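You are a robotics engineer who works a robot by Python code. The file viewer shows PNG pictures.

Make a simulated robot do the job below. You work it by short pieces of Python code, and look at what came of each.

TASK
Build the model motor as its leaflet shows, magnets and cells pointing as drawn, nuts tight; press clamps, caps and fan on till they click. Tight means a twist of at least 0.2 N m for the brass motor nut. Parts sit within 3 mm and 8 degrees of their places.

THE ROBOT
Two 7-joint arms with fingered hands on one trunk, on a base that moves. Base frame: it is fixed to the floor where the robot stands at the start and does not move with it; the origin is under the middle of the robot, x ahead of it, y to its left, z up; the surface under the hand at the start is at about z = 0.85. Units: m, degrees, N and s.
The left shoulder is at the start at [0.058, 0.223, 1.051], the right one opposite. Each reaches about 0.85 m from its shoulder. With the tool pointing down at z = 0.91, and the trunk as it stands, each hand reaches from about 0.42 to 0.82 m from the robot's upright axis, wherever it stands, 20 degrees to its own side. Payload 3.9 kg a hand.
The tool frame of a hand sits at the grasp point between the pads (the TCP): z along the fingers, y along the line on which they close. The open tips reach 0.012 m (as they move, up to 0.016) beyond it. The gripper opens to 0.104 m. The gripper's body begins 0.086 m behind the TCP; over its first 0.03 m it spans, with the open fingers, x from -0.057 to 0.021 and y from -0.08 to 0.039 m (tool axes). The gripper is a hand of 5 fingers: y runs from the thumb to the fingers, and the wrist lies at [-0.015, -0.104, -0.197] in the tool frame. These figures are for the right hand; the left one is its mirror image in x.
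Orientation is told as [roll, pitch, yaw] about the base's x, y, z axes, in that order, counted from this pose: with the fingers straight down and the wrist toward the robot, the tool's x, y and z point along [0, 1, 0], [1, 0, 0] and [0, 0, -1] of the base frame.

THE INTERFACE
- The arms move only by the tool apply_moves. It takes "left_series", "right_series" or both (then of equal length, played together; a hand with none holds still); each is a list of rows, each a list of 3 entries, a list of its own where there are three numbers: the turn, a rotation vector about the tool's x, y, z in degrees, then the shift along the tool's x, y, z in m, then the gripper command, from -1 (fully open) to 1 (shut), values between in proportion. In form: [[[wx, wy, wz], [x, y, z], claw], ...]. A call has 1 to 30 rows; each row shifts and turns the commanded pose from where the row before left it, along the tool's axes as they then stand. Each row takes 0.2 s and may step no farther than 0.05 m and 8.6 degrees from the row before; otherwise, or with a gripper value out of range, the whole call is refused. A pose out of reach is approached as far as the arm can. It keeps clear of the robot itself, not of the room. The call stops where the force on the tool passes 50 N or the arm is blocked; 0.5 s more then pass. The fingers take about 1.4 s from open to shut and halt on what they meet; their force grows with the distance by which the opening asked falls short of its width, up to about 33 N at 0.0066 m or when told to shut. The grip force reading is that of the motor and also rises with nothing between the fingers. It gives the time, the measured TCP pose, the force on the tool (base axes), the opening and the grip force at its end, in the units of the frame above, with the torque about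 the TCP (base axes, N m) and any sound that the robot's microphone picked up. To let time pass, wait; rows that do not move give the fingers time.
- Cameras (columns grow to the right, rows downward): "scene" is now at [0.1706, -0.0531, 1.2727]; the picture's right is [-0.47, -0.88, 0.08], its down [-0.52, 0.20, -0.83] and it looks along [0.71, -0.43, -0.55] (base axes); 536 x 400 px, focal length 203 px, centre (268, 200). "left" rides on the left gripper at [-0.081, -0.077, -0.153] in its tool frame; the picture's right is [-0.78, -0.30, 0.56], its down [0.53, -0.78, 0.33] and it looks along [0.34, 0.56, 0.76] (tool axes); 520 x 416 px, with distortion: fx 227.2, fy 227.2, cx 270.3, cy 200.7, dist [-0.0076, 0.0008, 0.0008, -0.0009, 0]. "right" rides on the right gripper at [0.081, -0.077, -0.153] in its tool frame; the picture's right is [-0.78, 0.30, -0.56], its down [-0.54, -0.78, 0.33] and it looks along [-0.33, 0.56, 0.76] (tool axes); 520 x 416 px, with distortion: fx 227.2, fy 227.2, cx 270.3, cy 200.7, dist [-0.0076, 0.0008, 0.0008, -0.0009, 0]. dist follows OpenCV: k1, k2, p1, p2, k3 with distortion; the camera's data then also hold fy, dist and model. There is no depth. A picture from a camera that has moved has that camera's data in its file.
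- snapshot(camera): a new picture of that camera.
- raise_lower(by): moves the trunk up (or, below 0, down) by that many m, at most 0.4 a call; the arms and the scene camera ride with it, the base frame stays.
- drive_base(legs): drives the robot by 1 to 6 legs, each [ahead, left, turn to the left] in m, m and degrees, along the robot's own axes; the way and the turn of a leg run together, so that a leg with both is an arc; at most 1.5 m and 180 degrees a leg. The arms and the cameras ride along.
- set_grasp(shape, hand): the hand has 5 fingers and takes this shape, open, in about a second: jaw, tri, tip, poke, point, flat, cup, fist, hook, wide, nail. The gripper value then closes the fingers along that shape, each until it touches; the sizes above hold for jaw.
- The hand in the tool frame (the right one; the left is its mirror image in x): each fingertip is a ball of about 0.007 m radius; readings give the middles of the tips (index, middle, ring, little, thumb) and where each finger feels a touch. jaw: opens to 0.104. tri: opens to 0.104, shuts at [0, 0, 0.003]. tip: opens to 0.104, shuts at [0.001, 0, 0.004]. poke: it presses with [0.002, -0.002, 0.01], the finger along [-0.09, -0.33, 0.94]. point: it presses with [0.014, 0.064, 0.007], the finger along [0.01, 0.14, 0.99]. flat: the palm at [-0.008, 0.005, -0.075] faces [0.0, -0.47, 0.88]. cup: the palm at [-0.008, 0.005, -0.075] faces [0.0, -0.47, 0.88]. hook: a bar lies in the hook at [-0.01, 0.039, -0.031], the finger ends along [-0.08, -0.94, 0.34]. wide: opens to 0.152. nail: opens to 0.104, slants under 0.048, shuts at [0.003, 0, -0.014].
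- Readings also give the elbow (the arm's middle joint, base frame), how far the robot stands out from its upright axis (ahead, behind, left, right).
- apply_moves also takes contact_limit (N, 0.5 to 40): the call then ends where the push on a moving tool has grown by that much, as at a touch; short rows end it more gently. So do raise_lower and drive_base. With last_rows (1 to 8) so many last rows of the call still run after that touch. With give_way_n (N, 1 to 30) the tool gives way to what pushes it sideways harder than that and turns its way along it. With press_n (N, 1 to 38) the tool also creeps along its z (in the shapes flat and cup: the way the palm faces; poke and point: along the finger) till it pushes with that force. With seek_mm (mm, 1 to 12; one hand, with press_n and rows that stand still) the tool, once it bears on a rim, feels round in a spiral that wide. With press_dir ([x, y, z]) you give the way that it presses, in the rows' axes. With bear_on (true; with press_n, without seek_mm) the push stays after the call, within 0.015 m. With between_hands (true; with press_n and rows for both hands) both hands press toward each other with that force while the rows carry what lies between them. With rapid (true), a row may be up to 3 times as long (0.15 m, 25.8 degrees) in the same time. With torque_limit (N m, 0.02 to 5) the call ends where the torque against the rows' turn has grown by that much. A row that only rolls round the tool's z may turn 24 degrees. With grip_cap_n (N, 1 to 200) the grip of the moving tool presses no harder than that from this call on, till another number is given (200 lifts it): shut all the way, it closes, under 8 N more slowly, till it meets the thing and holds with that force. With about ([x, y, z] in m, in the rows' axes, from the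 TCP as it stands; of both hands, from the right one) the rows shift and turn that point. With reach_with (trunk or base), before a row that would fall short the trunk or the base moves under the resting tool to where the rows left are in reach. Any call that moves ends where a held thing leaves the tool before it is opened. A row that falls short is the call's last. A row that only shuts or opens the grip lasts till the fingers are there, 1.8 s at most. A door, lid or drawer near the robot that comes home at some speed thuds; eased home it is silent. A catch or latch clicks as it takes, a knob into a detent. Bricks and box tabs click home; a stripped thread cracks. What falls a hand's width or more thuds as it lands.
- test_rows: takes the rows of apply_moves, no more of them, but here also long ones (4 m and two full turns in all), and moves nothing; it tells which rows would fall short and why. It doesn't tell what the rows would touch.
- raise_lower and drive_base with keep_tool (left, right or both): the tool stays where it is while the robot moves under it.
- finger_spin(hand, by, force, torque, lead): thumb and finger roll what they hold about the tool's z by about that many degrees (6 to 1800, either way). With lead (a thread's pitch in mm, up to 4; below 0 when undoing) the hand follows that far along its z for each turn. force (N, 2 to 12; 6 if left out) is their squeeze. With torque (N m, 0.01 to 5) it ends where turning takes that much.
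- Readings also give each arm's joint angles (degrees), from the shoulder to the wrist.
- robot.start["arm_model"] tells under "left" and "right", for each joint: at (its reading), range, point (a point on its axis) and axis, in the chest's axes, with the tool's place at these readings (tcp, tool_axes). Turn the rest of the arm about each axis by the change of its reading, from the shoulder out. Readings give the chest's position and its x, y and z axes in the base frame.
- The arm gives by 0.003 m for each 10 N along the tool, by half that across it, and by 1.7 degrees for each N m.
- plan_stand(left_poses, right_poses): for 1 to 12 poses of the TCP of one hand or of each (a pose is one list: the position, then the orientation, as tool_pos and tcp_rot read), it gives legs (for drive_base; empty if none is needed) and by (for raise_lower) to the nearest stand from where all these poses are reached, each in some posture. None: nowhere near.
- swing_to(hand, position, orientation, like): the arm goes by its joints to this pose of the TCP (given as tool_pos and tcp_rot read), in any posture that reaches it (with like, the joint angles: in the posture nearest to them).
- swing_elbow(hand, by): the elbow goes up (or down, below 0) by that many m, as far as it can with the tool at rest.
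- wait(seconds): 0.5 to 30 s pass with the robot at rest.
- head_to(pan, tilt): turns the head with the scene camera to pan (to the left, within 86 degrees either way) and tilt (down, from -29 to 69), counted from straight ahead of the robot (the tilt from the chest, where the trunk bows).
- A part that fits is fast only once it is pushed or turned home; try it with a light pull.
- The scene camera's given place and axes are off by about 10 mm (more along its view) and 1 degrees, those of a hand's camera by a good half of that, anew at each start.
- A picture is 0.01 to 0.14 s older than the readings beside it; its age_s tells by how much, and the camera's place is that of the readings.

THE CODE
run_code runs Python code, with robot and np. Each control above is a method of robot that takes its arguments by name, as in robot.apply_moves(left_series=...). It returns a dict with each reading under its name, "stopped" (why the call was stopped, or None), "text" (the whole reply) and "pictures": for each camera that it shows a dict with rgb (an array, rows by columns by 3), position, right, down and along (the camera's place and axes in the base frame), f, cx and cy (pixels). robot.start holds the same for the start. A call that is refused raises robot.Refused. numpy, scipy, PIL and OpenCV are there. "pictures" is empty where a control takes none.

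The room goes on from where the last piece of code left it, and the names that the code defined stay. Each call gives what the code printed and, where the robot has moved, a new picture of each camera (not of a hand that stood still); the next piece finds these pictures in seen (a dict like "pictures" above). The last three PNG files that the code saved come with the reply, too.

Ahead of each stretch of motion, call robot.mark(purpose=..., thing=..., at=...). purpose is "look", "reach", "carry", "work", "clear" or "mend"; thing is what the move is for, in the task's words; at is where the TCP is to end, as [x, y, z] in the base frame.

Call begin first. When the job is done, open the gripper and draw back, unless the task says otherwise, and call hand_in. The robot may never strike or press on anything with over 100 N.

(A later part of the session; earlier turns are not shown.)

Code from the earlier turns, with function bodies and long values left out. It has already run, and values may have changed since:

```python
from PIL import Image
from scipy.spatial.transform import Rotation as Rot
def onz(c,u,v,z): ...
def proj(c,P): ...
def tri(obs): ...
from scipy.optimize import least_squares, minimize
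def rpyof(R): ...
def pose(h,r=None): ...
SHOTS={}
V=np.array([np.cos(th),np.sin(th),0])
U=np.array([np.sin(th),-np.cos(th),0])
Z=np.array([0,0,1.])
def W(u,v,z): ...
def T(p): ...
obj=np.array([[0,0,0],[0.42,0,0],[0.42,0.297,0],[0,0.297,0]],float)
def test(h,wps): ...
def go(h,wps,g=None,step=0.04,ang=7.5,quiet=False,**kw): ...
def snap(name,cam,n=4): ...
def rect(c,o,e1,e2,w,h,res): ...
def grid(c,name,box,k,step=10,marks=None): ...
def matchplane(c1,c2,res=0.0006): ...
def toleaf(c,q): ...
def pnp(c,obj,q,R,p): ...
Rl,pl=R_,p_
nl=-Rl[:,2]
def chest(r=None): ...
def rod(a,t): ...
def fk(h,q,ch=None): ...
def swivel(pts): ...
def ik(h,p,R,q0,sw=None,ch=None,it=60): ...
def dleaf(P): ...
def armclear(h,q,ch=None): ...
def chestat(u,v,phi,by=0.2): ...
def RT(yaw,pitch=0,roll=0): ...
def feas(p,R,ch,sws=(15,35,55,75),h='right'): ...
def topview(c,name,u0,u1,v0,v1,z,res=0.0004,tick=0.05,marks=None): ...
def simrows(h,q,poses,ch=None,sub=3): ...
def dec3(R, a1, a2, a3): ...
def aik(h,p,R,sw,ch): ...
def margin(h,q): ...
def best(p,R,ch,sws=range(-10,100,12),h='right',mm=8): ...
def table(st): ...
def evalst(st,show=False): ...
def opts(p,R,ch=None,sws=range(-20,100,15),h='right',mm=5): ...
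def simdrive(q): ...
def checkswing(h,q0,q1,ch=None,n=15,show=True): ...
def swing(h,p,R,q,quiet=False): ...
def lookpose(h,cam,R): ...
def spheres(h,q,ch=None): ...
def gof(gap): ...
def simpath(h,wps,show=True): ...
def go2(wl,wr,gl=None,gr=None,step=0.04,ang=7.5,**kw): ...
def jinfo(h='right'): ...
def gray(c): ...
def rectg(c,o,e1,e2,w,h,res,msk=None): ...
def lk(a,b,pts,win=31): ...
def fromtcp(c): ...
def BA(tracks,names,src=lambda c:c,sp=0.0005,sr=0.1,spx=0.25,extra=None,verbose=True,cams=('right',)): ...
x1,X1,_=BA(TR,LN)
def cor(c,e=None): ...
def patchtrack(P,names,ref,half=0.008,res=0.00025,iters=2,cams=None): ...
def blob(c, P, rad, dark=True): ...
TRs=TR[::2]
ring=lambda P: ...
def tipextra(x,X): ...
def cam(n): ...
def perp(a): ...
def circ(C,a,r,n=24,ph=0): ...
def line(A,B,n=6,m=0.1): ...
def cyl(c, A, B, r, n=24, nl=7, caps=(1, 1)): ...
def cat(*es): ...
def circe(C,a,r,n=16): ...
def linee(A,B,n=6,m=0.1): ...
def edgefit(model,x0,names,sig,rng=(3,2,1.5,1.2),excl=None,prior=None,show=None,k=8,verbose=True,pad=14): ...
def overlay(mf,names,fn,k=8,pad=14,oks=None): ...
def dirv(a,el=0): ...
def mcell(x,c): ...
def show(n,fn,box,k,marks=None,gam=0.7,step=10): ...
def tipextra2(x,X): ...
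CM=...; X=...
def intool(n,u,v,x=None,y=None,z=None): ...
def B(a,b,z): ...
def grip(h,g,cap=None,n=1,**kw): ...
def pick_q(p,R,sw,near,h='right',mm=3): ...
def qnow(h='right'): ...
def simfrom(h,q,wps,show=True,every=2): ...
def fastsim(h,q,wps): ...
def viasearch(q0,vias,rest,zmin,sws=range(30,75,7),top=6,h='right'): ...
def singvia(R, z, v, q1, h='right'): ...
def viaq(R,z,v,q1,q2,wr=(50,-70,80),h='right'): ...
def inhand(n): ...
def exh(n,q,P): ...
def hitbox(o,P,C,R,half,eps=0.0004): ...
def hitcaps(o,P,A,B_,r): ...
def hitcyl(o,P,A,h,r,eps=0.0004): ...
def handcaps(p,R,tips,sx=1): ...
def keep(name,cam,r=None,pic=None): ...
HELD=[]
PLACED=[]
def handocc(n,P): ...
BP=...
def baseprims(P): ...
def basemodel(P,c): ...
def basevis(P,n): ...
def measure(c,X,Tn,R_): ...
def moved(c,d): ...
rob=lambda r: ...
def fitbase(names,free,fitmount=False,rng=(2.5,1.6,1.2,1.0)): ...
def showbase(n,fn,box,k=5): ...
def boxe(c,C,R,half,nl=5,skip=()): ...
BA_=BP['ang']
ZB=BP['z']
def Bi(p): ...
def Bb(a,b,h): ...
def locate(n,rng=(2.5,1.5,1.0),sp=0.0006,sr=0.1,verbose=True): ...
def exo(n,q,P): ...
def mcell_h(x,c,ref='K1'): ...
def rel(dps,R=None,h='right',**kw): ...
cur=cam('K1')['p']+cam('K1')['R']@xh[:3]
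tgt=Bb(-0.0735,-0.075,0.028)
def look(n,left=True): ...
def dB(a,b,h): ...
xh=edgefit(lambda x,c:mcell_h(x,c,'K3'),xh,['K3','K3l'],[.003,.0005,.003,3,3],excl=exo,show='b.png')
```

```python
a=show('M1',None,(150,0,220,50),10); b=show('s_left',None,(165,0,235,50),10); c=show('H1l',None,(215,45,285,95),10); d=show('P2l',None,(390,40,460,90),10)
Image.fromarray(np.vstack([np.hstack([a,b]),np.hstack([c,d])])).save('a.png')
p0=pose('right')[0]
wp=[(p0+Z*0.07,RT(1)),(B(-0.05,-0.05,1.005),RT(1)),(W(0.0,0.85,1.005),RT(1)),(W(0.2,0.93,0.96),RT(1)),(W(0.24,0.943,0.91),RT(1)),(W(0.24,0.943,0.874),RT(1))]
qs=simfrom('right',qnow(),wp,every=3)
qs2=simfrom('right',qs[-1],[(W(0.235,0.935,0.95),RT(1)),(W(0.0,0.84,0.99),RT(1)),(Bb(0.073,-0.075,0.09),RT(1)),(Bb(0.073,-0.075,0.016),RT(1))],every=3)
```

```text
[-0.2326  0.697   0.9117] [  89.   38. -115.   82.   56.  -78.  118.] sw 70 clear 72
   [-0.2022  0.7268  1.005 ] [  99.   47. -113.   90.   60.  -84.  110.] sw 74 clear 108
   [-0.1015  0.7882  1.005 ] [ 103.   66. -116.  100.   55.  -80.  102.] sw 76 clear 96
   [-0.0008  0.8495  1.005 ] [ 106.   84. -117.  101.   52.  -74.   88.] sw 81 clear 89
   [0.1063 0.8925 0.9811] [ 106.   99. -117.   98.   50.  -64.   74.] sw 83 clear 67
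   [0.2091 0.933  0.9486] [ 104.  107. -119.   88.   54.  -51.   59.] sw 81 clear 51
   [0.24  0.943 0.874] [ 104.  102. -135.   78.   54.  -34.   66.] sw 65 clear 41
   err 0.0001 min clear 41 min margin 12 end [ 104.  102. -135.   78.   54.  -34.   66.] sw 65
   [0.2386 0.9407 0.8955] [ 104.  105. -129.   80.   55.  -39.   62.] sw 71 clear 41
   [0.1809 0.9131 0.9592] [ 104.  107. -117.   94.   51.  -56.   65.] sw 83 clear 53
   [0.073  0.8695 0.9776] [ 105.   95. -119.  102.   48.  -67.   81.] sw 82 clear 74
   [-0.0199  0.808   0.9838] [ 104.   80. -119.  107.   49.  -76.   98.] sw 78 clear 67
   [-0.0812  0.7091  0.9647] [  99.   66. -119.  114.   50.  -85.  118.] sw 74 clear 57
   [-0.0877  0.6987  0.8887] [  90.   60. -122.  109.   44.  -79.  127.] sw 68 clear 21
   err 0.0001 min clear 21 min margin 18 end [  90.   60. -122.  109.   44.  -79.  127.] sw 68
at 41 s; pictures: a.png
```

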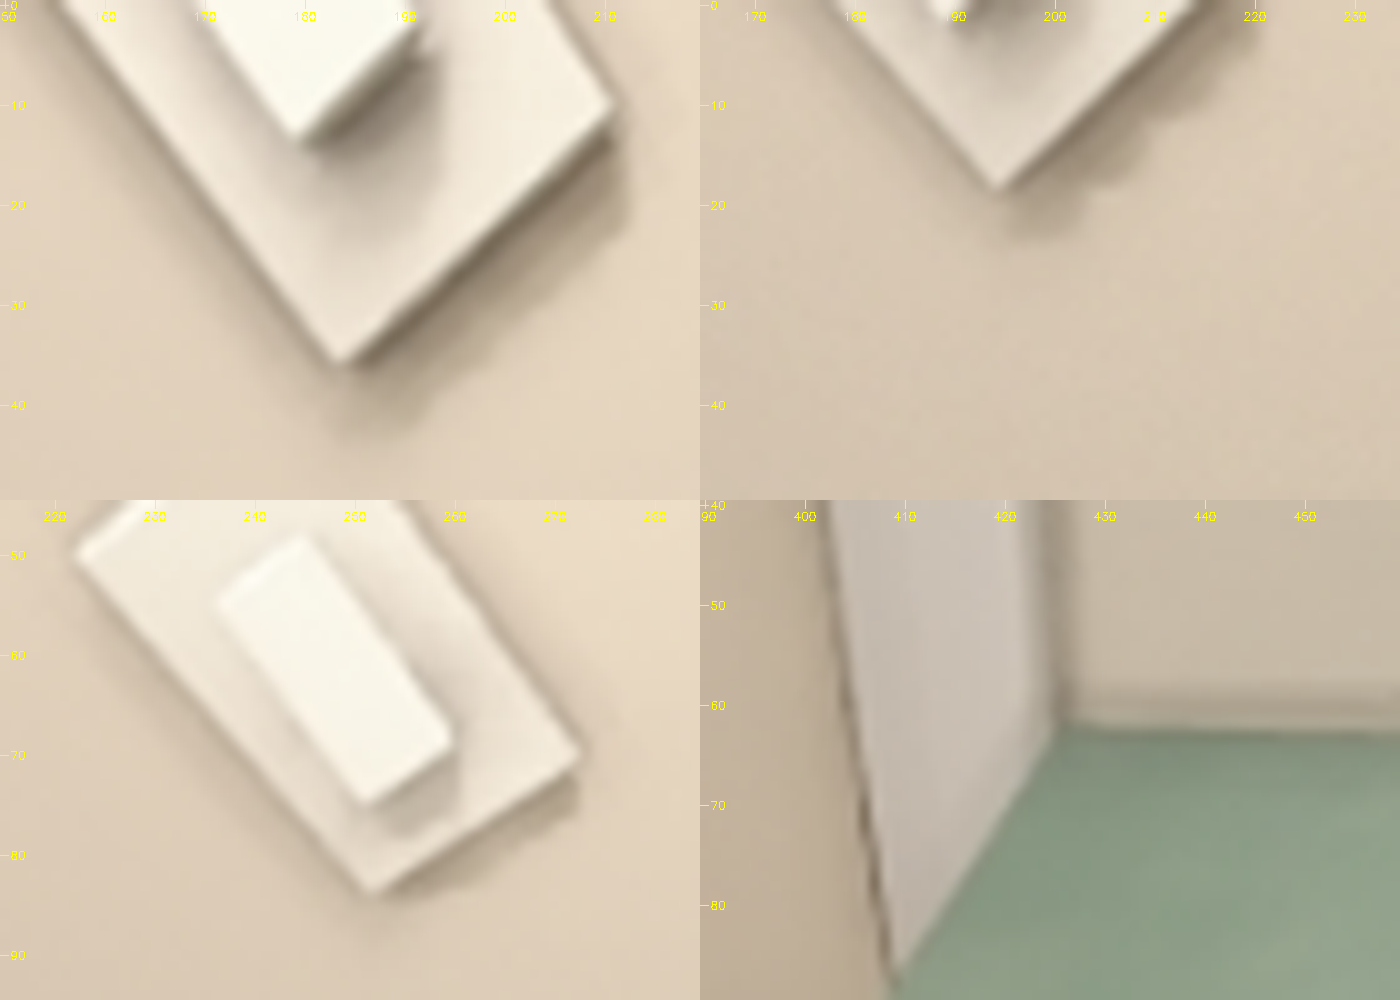

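```python
P,e=tri([(cam('M1'),183.3,36),(cam('s_left'),194.2,18.5),(cam('H1l'),251.7,84)]); print(T(P),e)
P,e=tri([(cam('M1'),211,9.8),(cam('H1l'),272.6,70)]); print(T(P),e)
print('table back',T(onz(cam('P2l'),425.5,62,0.853)),T(onz(cam('G5'),100,122,0.853)))
for n,pts in dict(G2=[(20,10)],P3=[(0,56),(100,121)],G5=[(0,53),(150,163)]).items(): print(n,[T(onz(cam(n),*q,0.853)) for q in pts])
def clearparts(q,h='right'):
    p,R,pts,ax=fk(h,q); t=np.linspace(0,1,21)[:,None]; out={}
    for nm,a,b in (('upper',pts[1],pts[3]),('fore',pts[3],pts[5])):
        P=a+(b-a)*t; d=dleaf(P); out[nm]=(round(d.min(),3),float(t[d.argmin(),0]),T(P[d.argmin()]).round(3).tolist())
    out['wrist']=round(dleaf(pts[5])[0],3); out['cam']=round(dleaf(p+R@np.array([0.081,-0.077,-0.153]))[0],3); return out
print(clearparts(qs2[-1])); print(clearparts(qs[-1]))
c=snap('K3s','scene'); _=show('K3s','a.png',(130,110,400,300),5)
print([T(x) for x in fk('right',qnow())[2]]); print(proj(cam('K3s'),fk('right',qnow())[2]))
print('leaflet',[T(q) for q in obj@Rl.T+pl],[T(q) for q in X1[[np.argmin(X1@U),np.argmax(X1@U),np.argmax(X1[:,2]),np.argmin(X1[:,2])]]],((X[:len(TRs)]-pl)@nl).mean() if len(X)>len(TRs) else '')
```

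```text
[-0.3361  0.9893  1.094 ] [[0.1, -0.1], [0.1, 0.2], [-0.1, -0.0]]
[-0.2645  0.9911  1.0944] [[-0.1, 0.0], [0.1, -0.0]]
table back [-0.5189  0.9738  0.853 ] [-0.2205  0.9755  0.853 ]
G2 [array([-0.0302,  0.9548,  0.853 ])]
P3 [array([-0.0696,  0.9814,  0.853 ]), array([0.0347, 0.9809, 0.853 ])]
G5 [array([-0.3456,  0.9785,  0.853 ]), array([-0.1392,  0.9648,  0.853 ])]
{'upper': (np.float64(0.133), 0.8500000000000001, [0.176, 0.637, 1.246]), 'fore': (np.float64(0.071), 0.5, [0.05, 0.64, 1.165]), 'wrist': np.float64(0.167), 'cam': np.float64(0.265)}
{'upper': (np.float64(0.117), 1.0, [0.399, 0.622, 1.229]), 'fore': (np.float64(0.091), 0.25, [0.363, 0.676, 1.19]), 'wrist': np.float64(0.216), 'cam': np.float64(0.254)}
[array([0.1725, 0.2975, 1.2562]), array([0.2043, 0.3593, 1.2562]), array([0.1618, 0.4477, 1.2508]), array([0.0467, 0.6458, 1.2287]), array([-0.0413,  0.6416,  1.1837]), array([-0.2159,  0.5919,  1.087 ]), array([-0.2163,  0.6251,  1.0432])]
[[344.5665 342.5979]
 [369.0204 283.9252]
 [326.608  223.1238]
 [272.1314 160.1974]
 [237.1165 172.9839]
 [174.3032 204.8607]
 [184.137  208.1282]]
leaflet [array([0.0954, 0.6226, 1.1144]), array([0.5154, 0.6282, 1.1131]), array([0.5166, 0.4785, 0.8566]), array([0.0966, 0.4729, 0.8579])] [array([0.1058, 0.535 , 0.9606]), array([0.4985, 0.5132, 0.9179]), array([0.1846, 0.6178, 1.1068]), array([0.413 , 0.4856, 0.8735])] 0.00035836571288466853
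at 41 s; pictures: a.png
```

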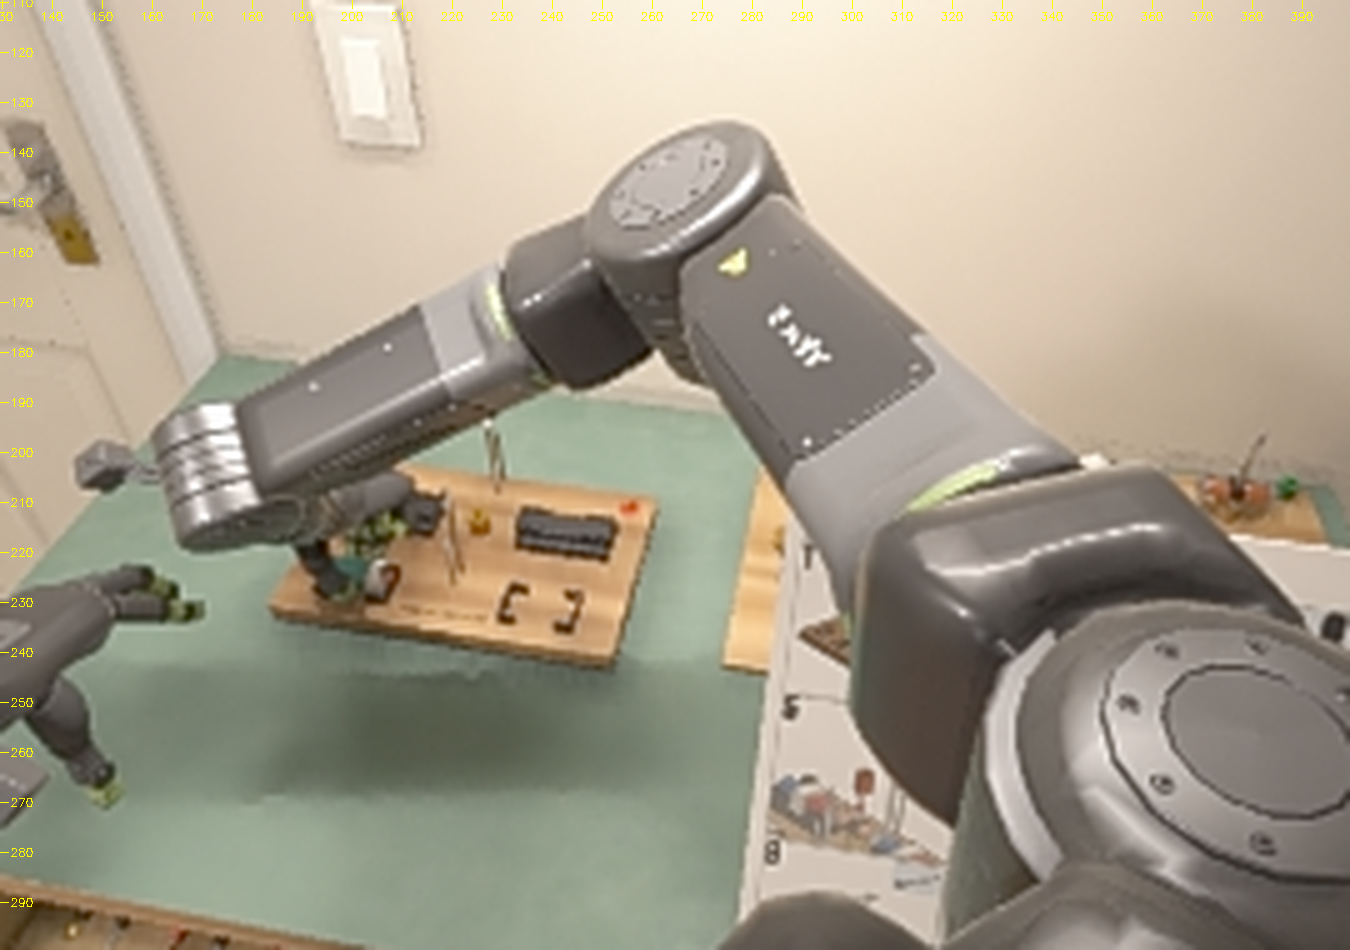

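```python
def wallv(u): return 0.997+0.0133*(u+0.3)
robot.mark(purpose='clear',thing='cell',at=(p0+Z*0.07).tolist())
r=grip('right',gof(0.034)); HELD[:]=[]
PLACED.append(('box',Bb(-0.073,-0.075,0.013),np.stack([dirv(BA_),dirv(BA_+90),Z],1),np.array([0.025,0.012,0.012])))
robot.mark(purpose='reach',thing='cell',at=W(0.24,0.943,0.874).tolist())
wp=[(p0+Z*0.085,RT(1)),(B(-0.05,-0.05,1.005),RT(1)),(W(0.0,0.85,1.005),RT(1)),(W(0.2,0.925,0.95),RT(1)),(W(0.238,0.940,0.912),RT(1))]
r=go('right',wp); jinfo()
snap('G6','right'); snap('G6l','left'); locate('G6l')
c2=edgefit(mcell,[0.2397,0.9425,0.8696,1,0.0487,0.0128],['G6'],[.004,.002,.0003,3,.0003,.0002],excl=exo,show='a.png',pad=30)
_=show('G6l','b.png',(265,45,500,210),5)
```

```text
t 42.2 stopped: None
  right uvz [-0.2332  0.6973  0.8869] xyz [ 0.7348 -0.0245  0.8869] rpy [-0.1, 0.0, -19.3] F [-0.3, -0.1, 0.8] Tq [-0.02, -0.01, -0.02] gap 0.0337 gf 0.0
   > left_mean force: [0.19, 0.05, -0.11]
   > right_mean force: [0.11, -0.32, 1.09]
   > right joints allow a turn about the tool's z of: [70.0, -70.0]
  tips [[0.0092, 0.0232, 0.0039], [-0.0081, 0.0252, 0.0036], [-0.025, -0.0071, -0.0559], [-0.0355, -0.0085, -0.0643], [0.0002, -0.0254, 0.0028]]
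t 47.0 stopped: None
  right uvz [0.2361 0.9398 0.9111] xyz [ 0.7985 -0.5489  0.9111] rpy [0.1, -0.4, -19.3] F [0.0, -0.1, 0.4] Tq [-0.01, 0.0, -0.02] gap 0.033 gf 0.1
   > right joints allow a turn about the tool's z of: [110.0, -20.0]
  joints [105.5, 107.5, -126.4, 83.2, 53.4, -42.7, 59.7] sw 76 clear 39 tips [[0.0092, 0.0232, 0.0039], [-0.0077, 0.0237, 0.0031], [-0.0252, -0.0069, -0.0547], [-0.037, -0.0084, -0.0611], [0.0002, -0.0254, 0.0028]] trunk [-0.37, 0.021]
  locate G6l rot [-0.02 -0.    0.01] shift mm [-0.61  0.51  0.53] n 409 med|r| 0.21
fit [0.2406 0.9438 0.8697 0.4233 0.0489 0.013 ] +- [0.0003 0.0004 0.0006 0.8784 0.0004 0.0002] n [39]
at 47 s; pictures: scene, right, a.png, b.png
```

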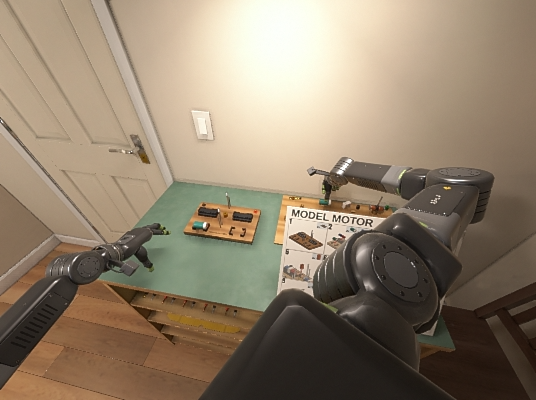

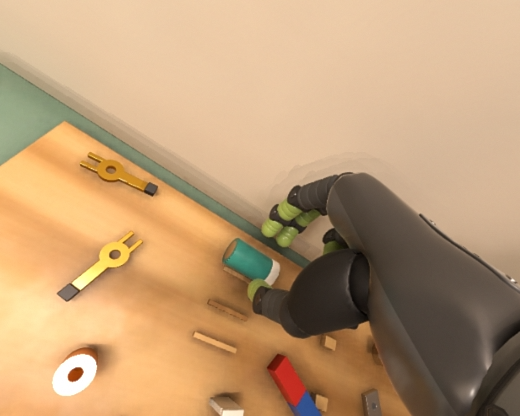

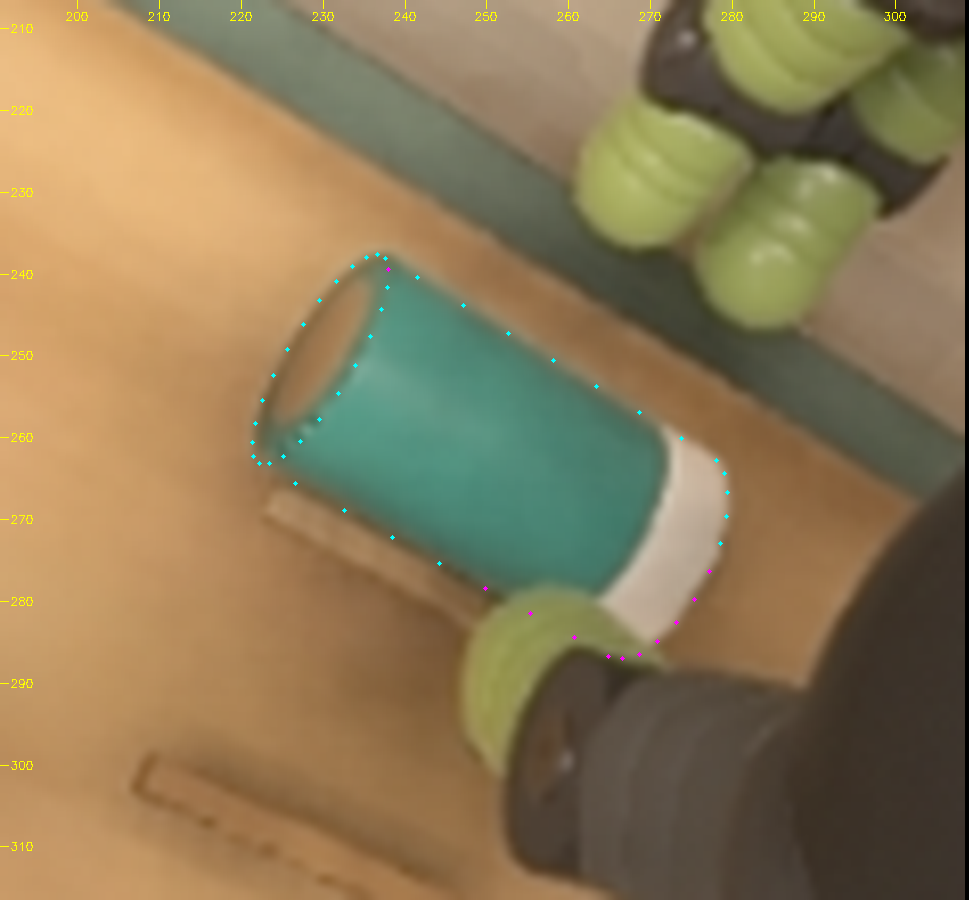

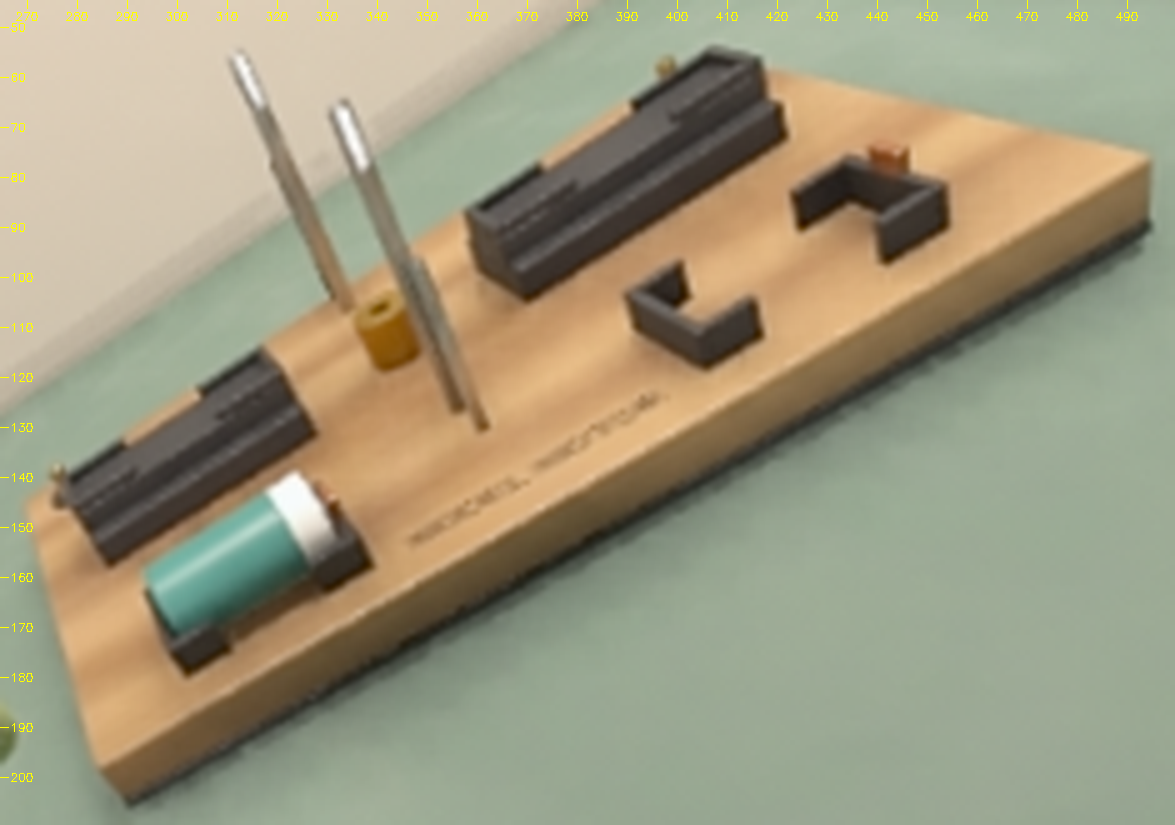

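```python
pg=W(0.2404,0.9440,0.8738)
r=go('right',[(pg+Z*0.018,RT(1)),(pg,RT(1))],step=0.012); jinfo()
if not r['stopped'] and np.linalg.norm(r['right_ft_force'])<3:
    r=grip('right',1.0,10); snap('G7','right')
    xh=edgefit(lambda x,c:mcell_h(x,c,'G7'),[0,-0.001,0.004,0,0],['G7'],[.003,.0004,.001,3,3],excl=exo,show='a.png')
```

```text
t 48.4 stopped: None
  right uvz [0.2413 0.9456 0.8756] xyz [ 0.8022 -0.5558  0.8756] rpy [0.0, 0.2, -19.3] F [0.1, 0.1, 0.6] Tq [-0.01, -0.05, 0.04] gap 0.033 gf 0.0
   > right joints allow a turn about the tool's z of: [100.0, -10.0]
  joints [98.1, 101.7, -131.0, 77.7, 55.3, -33.1, 66.4] sw 63 clear 47 tips [[0.0092, 0.0232, 0.0039], [-0.0077, 0.0237, 0.0031], [-0.0252, -0.0069, -0.0547], [-0.037, -0.0084, -0.0611], [0.0002, -0.0254, 0.0028]] trunk [-0.37, 0.021]
t 50.0 stopped: None
  right uvz [0.2416 0.9456 0.8752] xyz [ 0.8021 -0.5561  0.8752] rpy [0.0, 0.2, -19.3] F [0.6, 0.1, 1.1] Tq [0.03, 0.01, 0.03] gap 0.0207 gf 9.6
   > left_mean force: [0.21, -0.13, 0.09]
   > right_mean force: [-0.14, -0.01, -0.09]
   > right_touch: [[0.0085, 0.0115, 0.0041], [-0.0087, 0.0118, 0.0047], -, -, [-0.0001, -0.0145, 0.0033]]
   > right joints allow a turn about the tool's z of: [100.0, -10.0]
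  tips [[0.0092, 0.0172, 0.0043], [-0.0093, 0.0167, 0.004], [-0.0252, -0.0076, -0.0623], [-0.0363, -0.0091, -0.0672], [0.0005, -0.0192, 0.0027]]
fit [ 0.0011 -0.0008  0.0033  1.4204 -0.3693] +- [0.0005 0.0006 0.0013 0.7067 0.761 ] n [31]
at 50 s; pictures: scene, right, a.png
```

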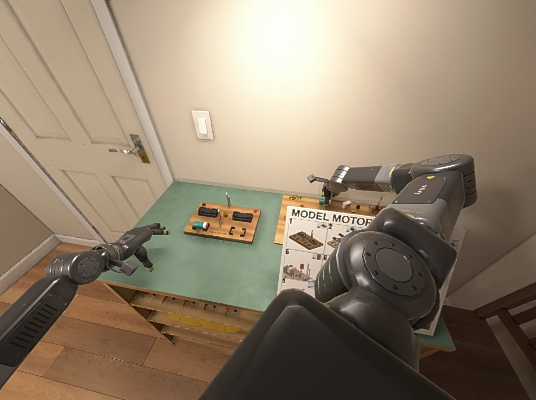

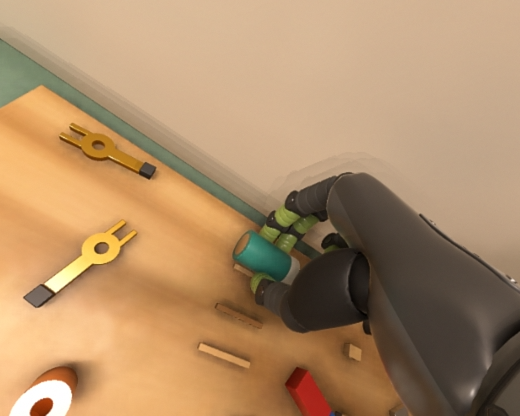

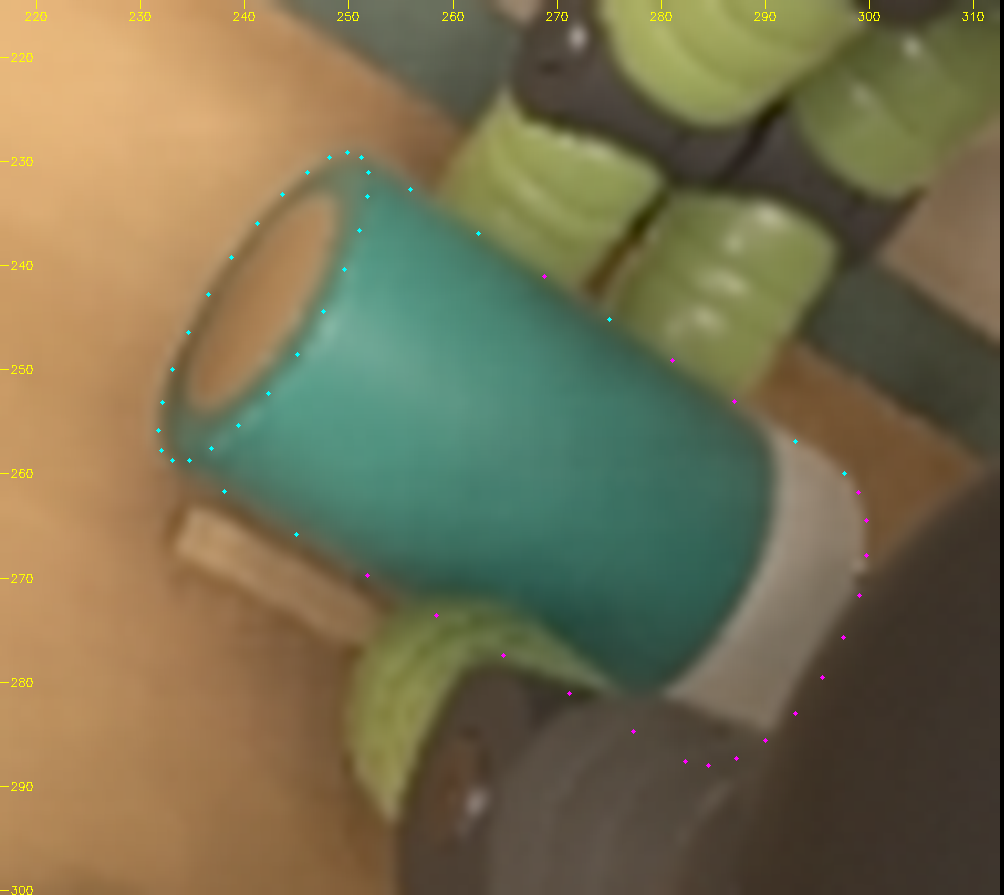

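```python
xh=np.array([0.0008,-0.0012,0.004,0.5,-0.4]); Rt=RT(BA_); p0=pose('right')[0]
pt=Bb(0.0725,-0.075,0.030)-Rt@xh[:3]
wp=[(p0+Z*0.03,Rt),(W(0.22,0.925,0.95),Rt),(W(0.0,0.83,0.975),Rt),(pt+Z*0.04,Rt),(pt,Rt)]
qs=simfrom('right',qnow(),wp,every=3)
robot.mark(purpose='carry',thing='cell',at=(pt-Z*0.017).tolist())
HELD[:]=[(np.array([-0.013,-0.001,0.004]),np.array([0.013,-0.001,0.004]),0.019)]
r=go('right',wp); jinfo(); look('K4')
xh=edgefit(lambda x,c:mcell_h(x,c,'K4'),xh,['K4','K4l'],[.003,.0005,.003,3,3],excl=exo,show='b.png')
print(Bi(cam('K4')['p']+cam('K4')['R']@xh[:3]))
```

```text
[0.2101 0.9207 0.9511] [  99.  108. -115.   91.   53.  -51.   62.] sw 80 clear 54
   [0.1051 0.8754 0.9631] [ 100.   98. -116.  101.   47.  -63.   80.] sw 80 clear 66
   [0.0001 0.83   0.975 ] [ 100.   83. -117.  104.   49.  -73.   94.] sw 78 clear 70
   [-0.0631  0.7361  0.9546] [  96.   70. -117.  112.   47.  -82.  114.] sw 75 clear 42
   [-0.0874  0.6999  0.9067] [  90.   61. -119.  110.   45.  -81.  124.] sw 71 clear 25
   err 0.0001 min clear 25 min margin 21 end [  90.   61. -119.  110.   45.  -81.  124.] sw 71
t 54.1 stopped: None
  right uvz [-0.0892  0.6992  0.9084] xyz [ 0.6864 -0.1601  0.9084] rpy [0.0, 0.1, -19.3] F [0.2, 0.4, -1.1] Tq [-0.02, 0.0, 0.0] gap 0.0207 gf 10.0
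   > right_touch: [[0.0088, 0.0126, 0.0044], [-0.0093, 0.0117, 0.0048], -, -, [0.0004, -0.0132, 0.0037]]
   > right joints allow a turn about the tool's z of: [80.0, -70.0]
  joints [89.8, 61.9, -118.2, 110.8, 45.0, -81.7, 123.7] sw 72 clear 24 tips [[0.0092, 0.0172, 0.0043], [-0.0093, 0.0167, 0.004], [-0.0259, -0.0057, -0.0664], [-0.0372, -0.005, -0.0709], [0.0005, -0.0192, 0.0027]] trunk [-0.37, 0.021]
  locate K4 rot [-0.05  0.07 -0.07] shift mm [-0.01  0.47 -2.01] n 301 med|r| 0.25
  locate K4l rot [-0.08  0.02  0.03] shift mm [-0.62  0.51  0.55] n 334 med|r| 0.14
fit [ 0.0018 -0.0014  0.0021  0.2133 -0.363 ] +- [0.0002 0.0004 0.0005 0.7426 0.6662] n [31, 34]
[ 0.0696 -0.0755  0.0315]
at 54 s; pictures: scene, right, b.png
```

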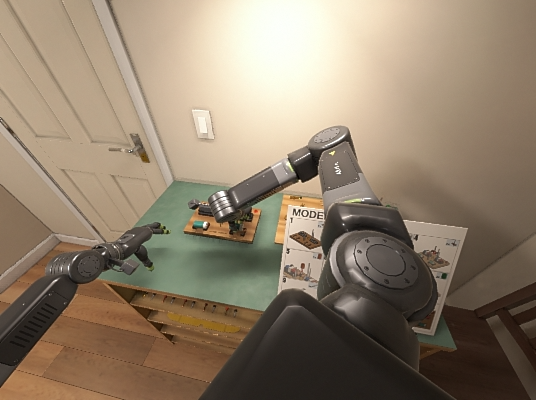

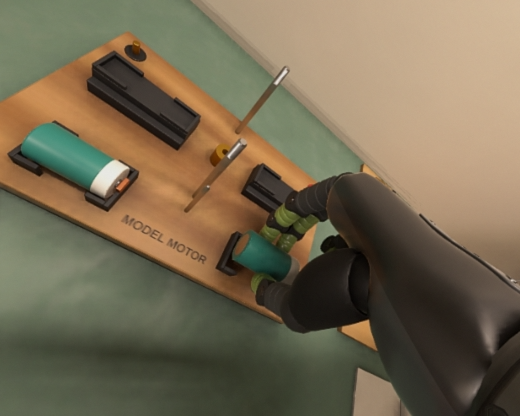

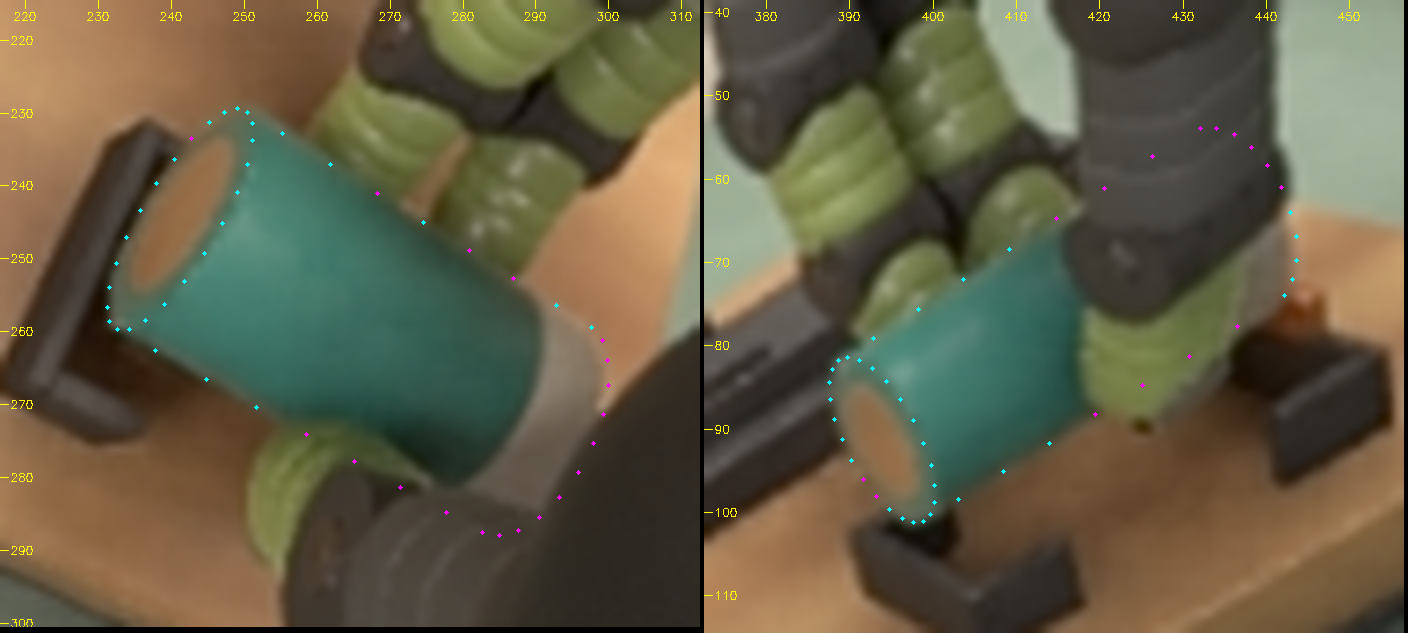

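```python
r=rel([dB(2.9,0.5,-3),dB(2.9,0.5,-20.5)],step=0.004,contact_limit=4); jinfo()
look('K5')
xh=edgefit(lambda x,c:mcell_h(x,c,'K5'),xh,['K5','K5l'],[.003,.0005,.003,3,3],excl=exo,show='b.png')
print(Bi(cam('K5')['p']+cam('K5')['R']@xh[:3]))
```

```text
t 55.8 stopped: stopped in row 6 (right hand): the force on the tool changed by as much as was asked; the commanded pose now lies on the row's line, as far along as the tool got
  right uvz [-0.0846  0.7012  0.8945] xyz [ 0.6867 -0.1651  0.8945] rpy [0.0, 0.1, -19.3] F [0.6, 0.9, -0.3] Tq [0.04, -0.02, -0.01] gap 0.0197 gf 9.6
   > right_touch: [[0.0078, 0.0107, 0.0043], [-0.0079, 0.012, 0.0037], -, -, [-0.0008, -0.015, 0.0034]]
   > right joints allow a turn about the tool's z of: [80.0, -70.0]
   > stopped in row 6 (right hand): the force on the tool changed by as much as was asked; the commanded pose now lies on the row's line, as far along as the tool got
  joints [88.1, 61.7, -118.2, 110.1, 43.7, -80.8, 124.5] sw 71 clear 18 tips [[0.0087, 0.0164, 0.0037], [-0.0084, 0.0169, 0.0037], [-0.0259, -0.0057, -0.0664], [-0.0372, -0.005, -0.0709], [-0.0012, -0.0191, 0.0035]] trunk [-0.368, 0.023]
  locate K5 rot [-0.07 -0.02  0.02] shift mm [-1.74 -0.06 -0.5 ] n 298 med|r| 0.26
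  locate K5l rot [-0.07  0.03  0.02] shift mm [-0.67  0.44  0.56] n 313 med|r| 0.24
fit [ 0.0021 -0.0019  0.0017 -3.1843  1.0313] +- [0.0003 0.0004 0.0005 0.6791 0.7446] n [34, 31]
[ 0.0723 -0.0746  0.0195]
at 56 s; pictures: scene, right, b.png
```

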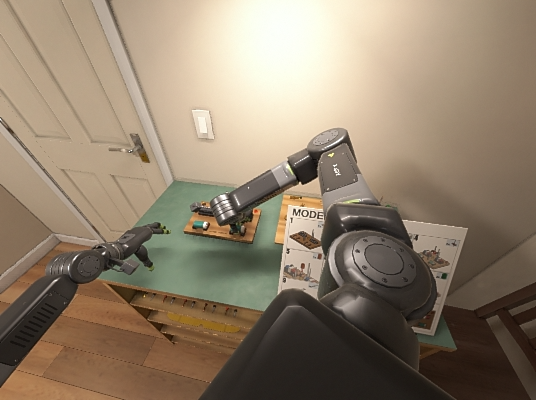

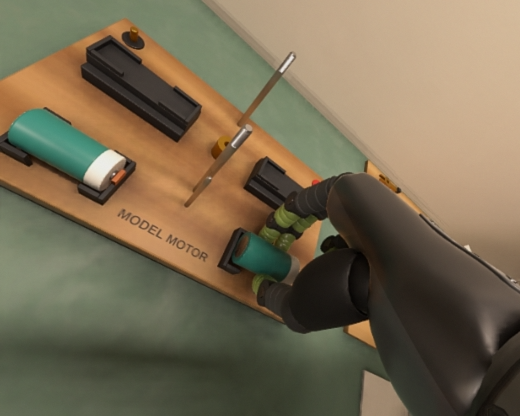

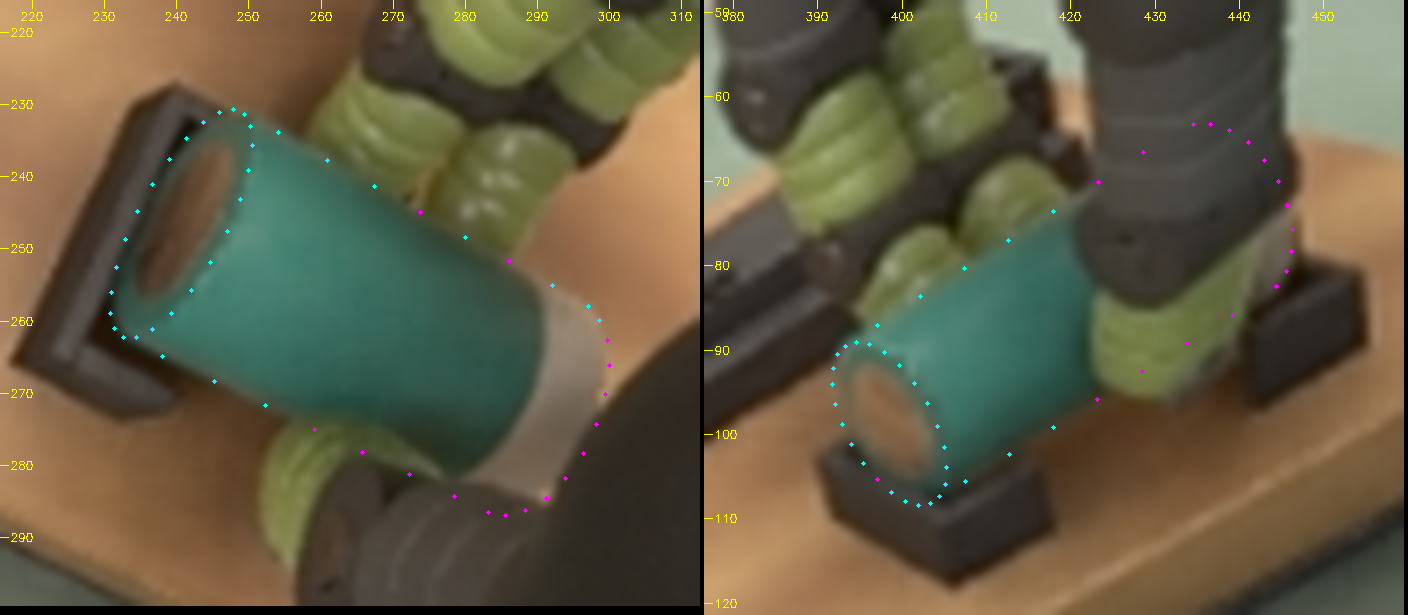

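```python
a=topview(SHOTS['K4'],None,-0.275,-0.19,0.67,0.73,ZB+0.013,0.0001,0.01); b=topview(SHOTS['K5'],None,-0.275,-0.19,0.67,0.73,ZB+0.013,0.0001,0.01)
Image.fromarray((255*(np.vstack([a,b])/255.)**0.7).astype(np.uint8)).save('a.png')
xl=edgefit(mcell,[*T(Bb(-0.0735,-0.075,0.013)),1.1,0.0488,0.013],['K4','K5','G6l'],[.002,.002,.001,3,.0005,.0002],show='b.png'); print(Bi(W(*xl[:3])))
a=show('M1',None,(415,65,465,105),14); b=show('K5l',None,(415,65,465,105),14); Image.fromarray(np.hstack([a,b])).save('c.png')
c=cam('M1'); print(proj(c,[Bb(0.073+a,-0.075+b,h) for a in (0.0265,0.029) for b in (0.004,-0.004) for h in (0.0105,0.017)]))
```

```text
fit [-0.2335  0.6957  0.8853  1.2706  0.0484  0.0128] +- [0.0001 0.0002 0.0004 0.2799 0.0002 0.0001] n [46, 45, 35]
[-0.0729 -0.0752  0.0126]
[[438.855   78.7232]
 [438.2032  73.6781]
 [443.5789  80.168 ]
 [442.9798  75.0243]
 [440.9814  77.4188]
 [440.3575  72.3437]
 [445.7656  78.8369]
 [445.1962  73.6619]]
at 56 s; pictures: a.png, b.png, c.png
```

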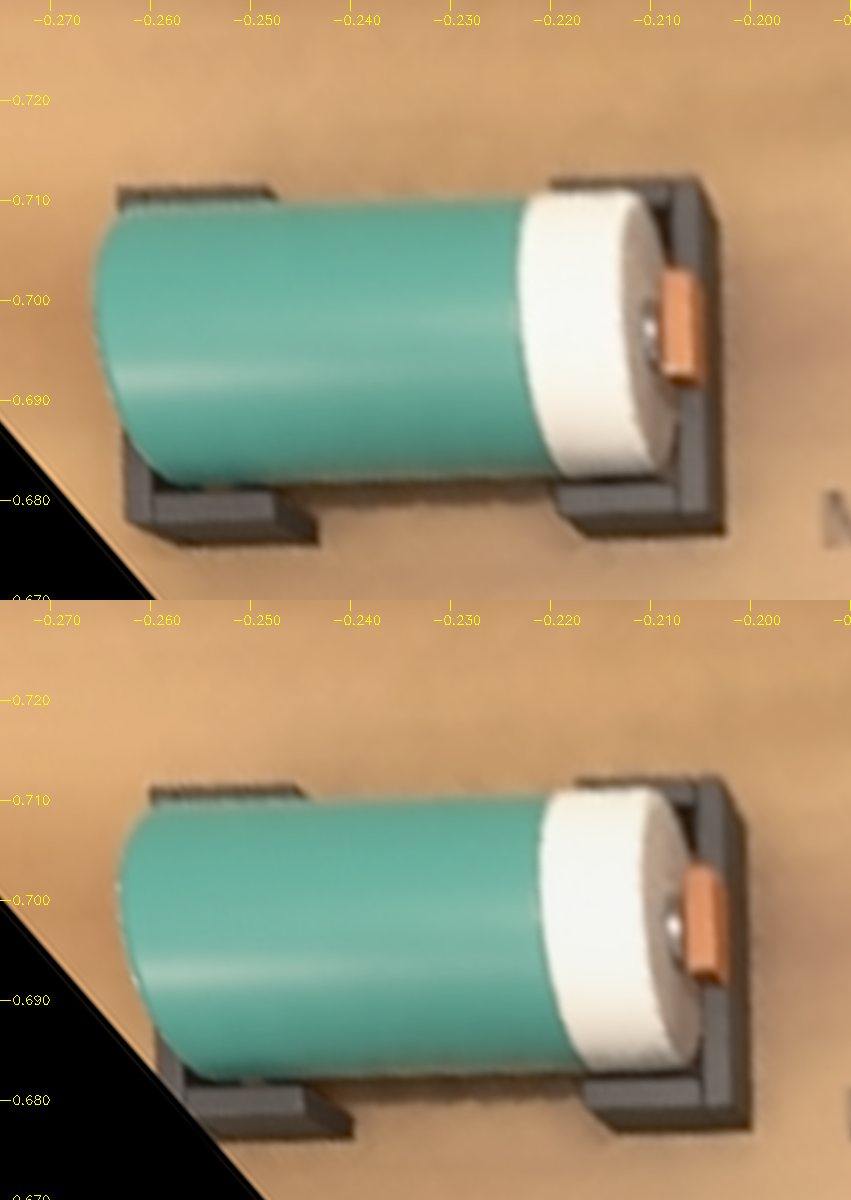

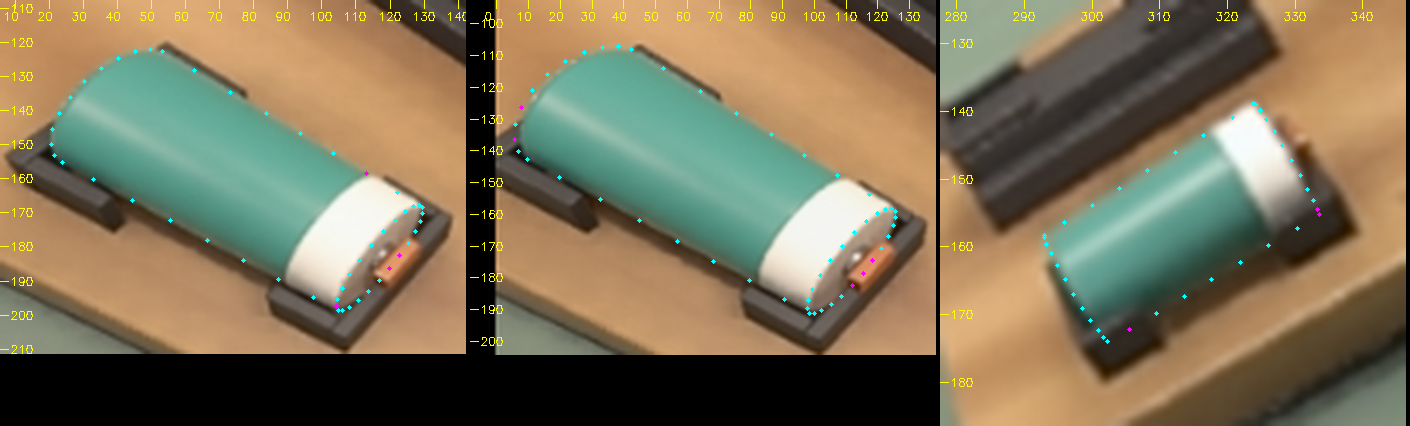

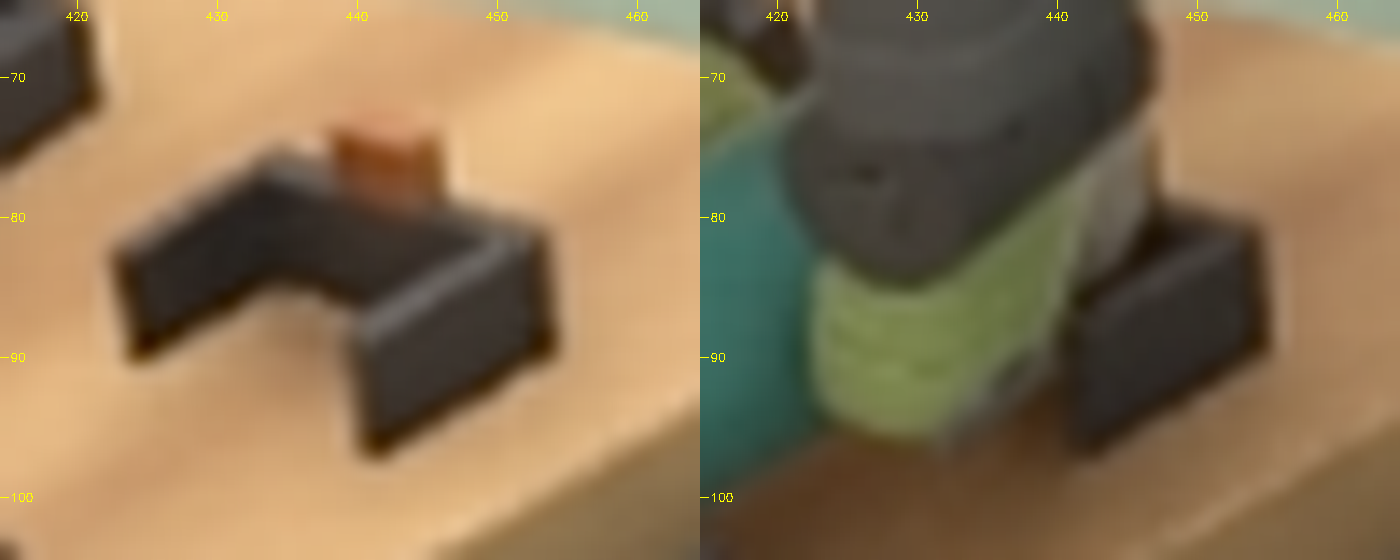

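```python
a=cam('K5')['R']@Rot.from_euler('zy',xh[3:5],degrees=True).as_matrix()@np.array([-1,0,0.]); ang=np.degrees(np.arctan2(a@V,a@U)); print(ang)
Rn=Rot.from_euler('z',0.8*(BA_-ang),degrees=True).as_matrix()@pose('right')[1]
r=rel([dB(0,-0.3,-1),dB(0,-0.3,-8.2)],Rn,step=0.003,ang=2,contact_limit=5); jinfo()
look('K6')
xh=edgefit(lambda x,c:mcell_h(x,c,'K6'),xh,['K6','K6l'],[.003,.0005,.003,3,3],excl=exo,show='b.png')
print(Bi(cam('K6')['p']+cam('K6')['R']@xh[:3]))
```

```text
4.303832742519309
t 57.3 stopped: None
  right uvz [-0.0856  0.7     0.8882] xyz [ 0.6859 -0.1638  0.8882] rpy [0.1, -0.2, -22.1] F [1.3, 2.4, 0.6] Tq [0.0, -0.04, 0.06] gap 0.0195 gf 9.8
   > right_touch: [[0.0089, 0.0098, 0.0038], [-0.0093, 0.0122, 0.0042], -, -, [-0.0005, -0.0136, 0.003]]
   > right joints allow a turn about the tool's z of: [70.0, -80.0]
  joints [86.7, 60.4, -117.7, 108.8, 44.1, -81.9, 127.4] sw 71 clear 17 tips [[0.0087, 0.0164, 0.0037], [-0.0067, 0.0169, 0.004], [-0.0259, -0.0057, -0.0664], [-0.0372, -0.005, -0.0709], [0.0, -0.0203, 0.0027]] trunk [-0.368, 0.023]
  locate K6 rot [-0.08 -0.01 -0.02] shift mm [-1.5   0.61 -0.79] n 303 med|r| 0.26
  locate K6l rot [-0.05  0.02  0.03] shift mm [-0.73  0.32  0.55] n 314 med|r| 0.14
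fit [ 0.0014 -0.0015  0.0025 -1.0883 -1.3296] +- [0.0003 0.0004 0.0007 0.7594 0.7736] n [31, 29]
[ 0.0722 -0.0746  0.0122]
at 57 s; pictures: scene, right, b.png
```

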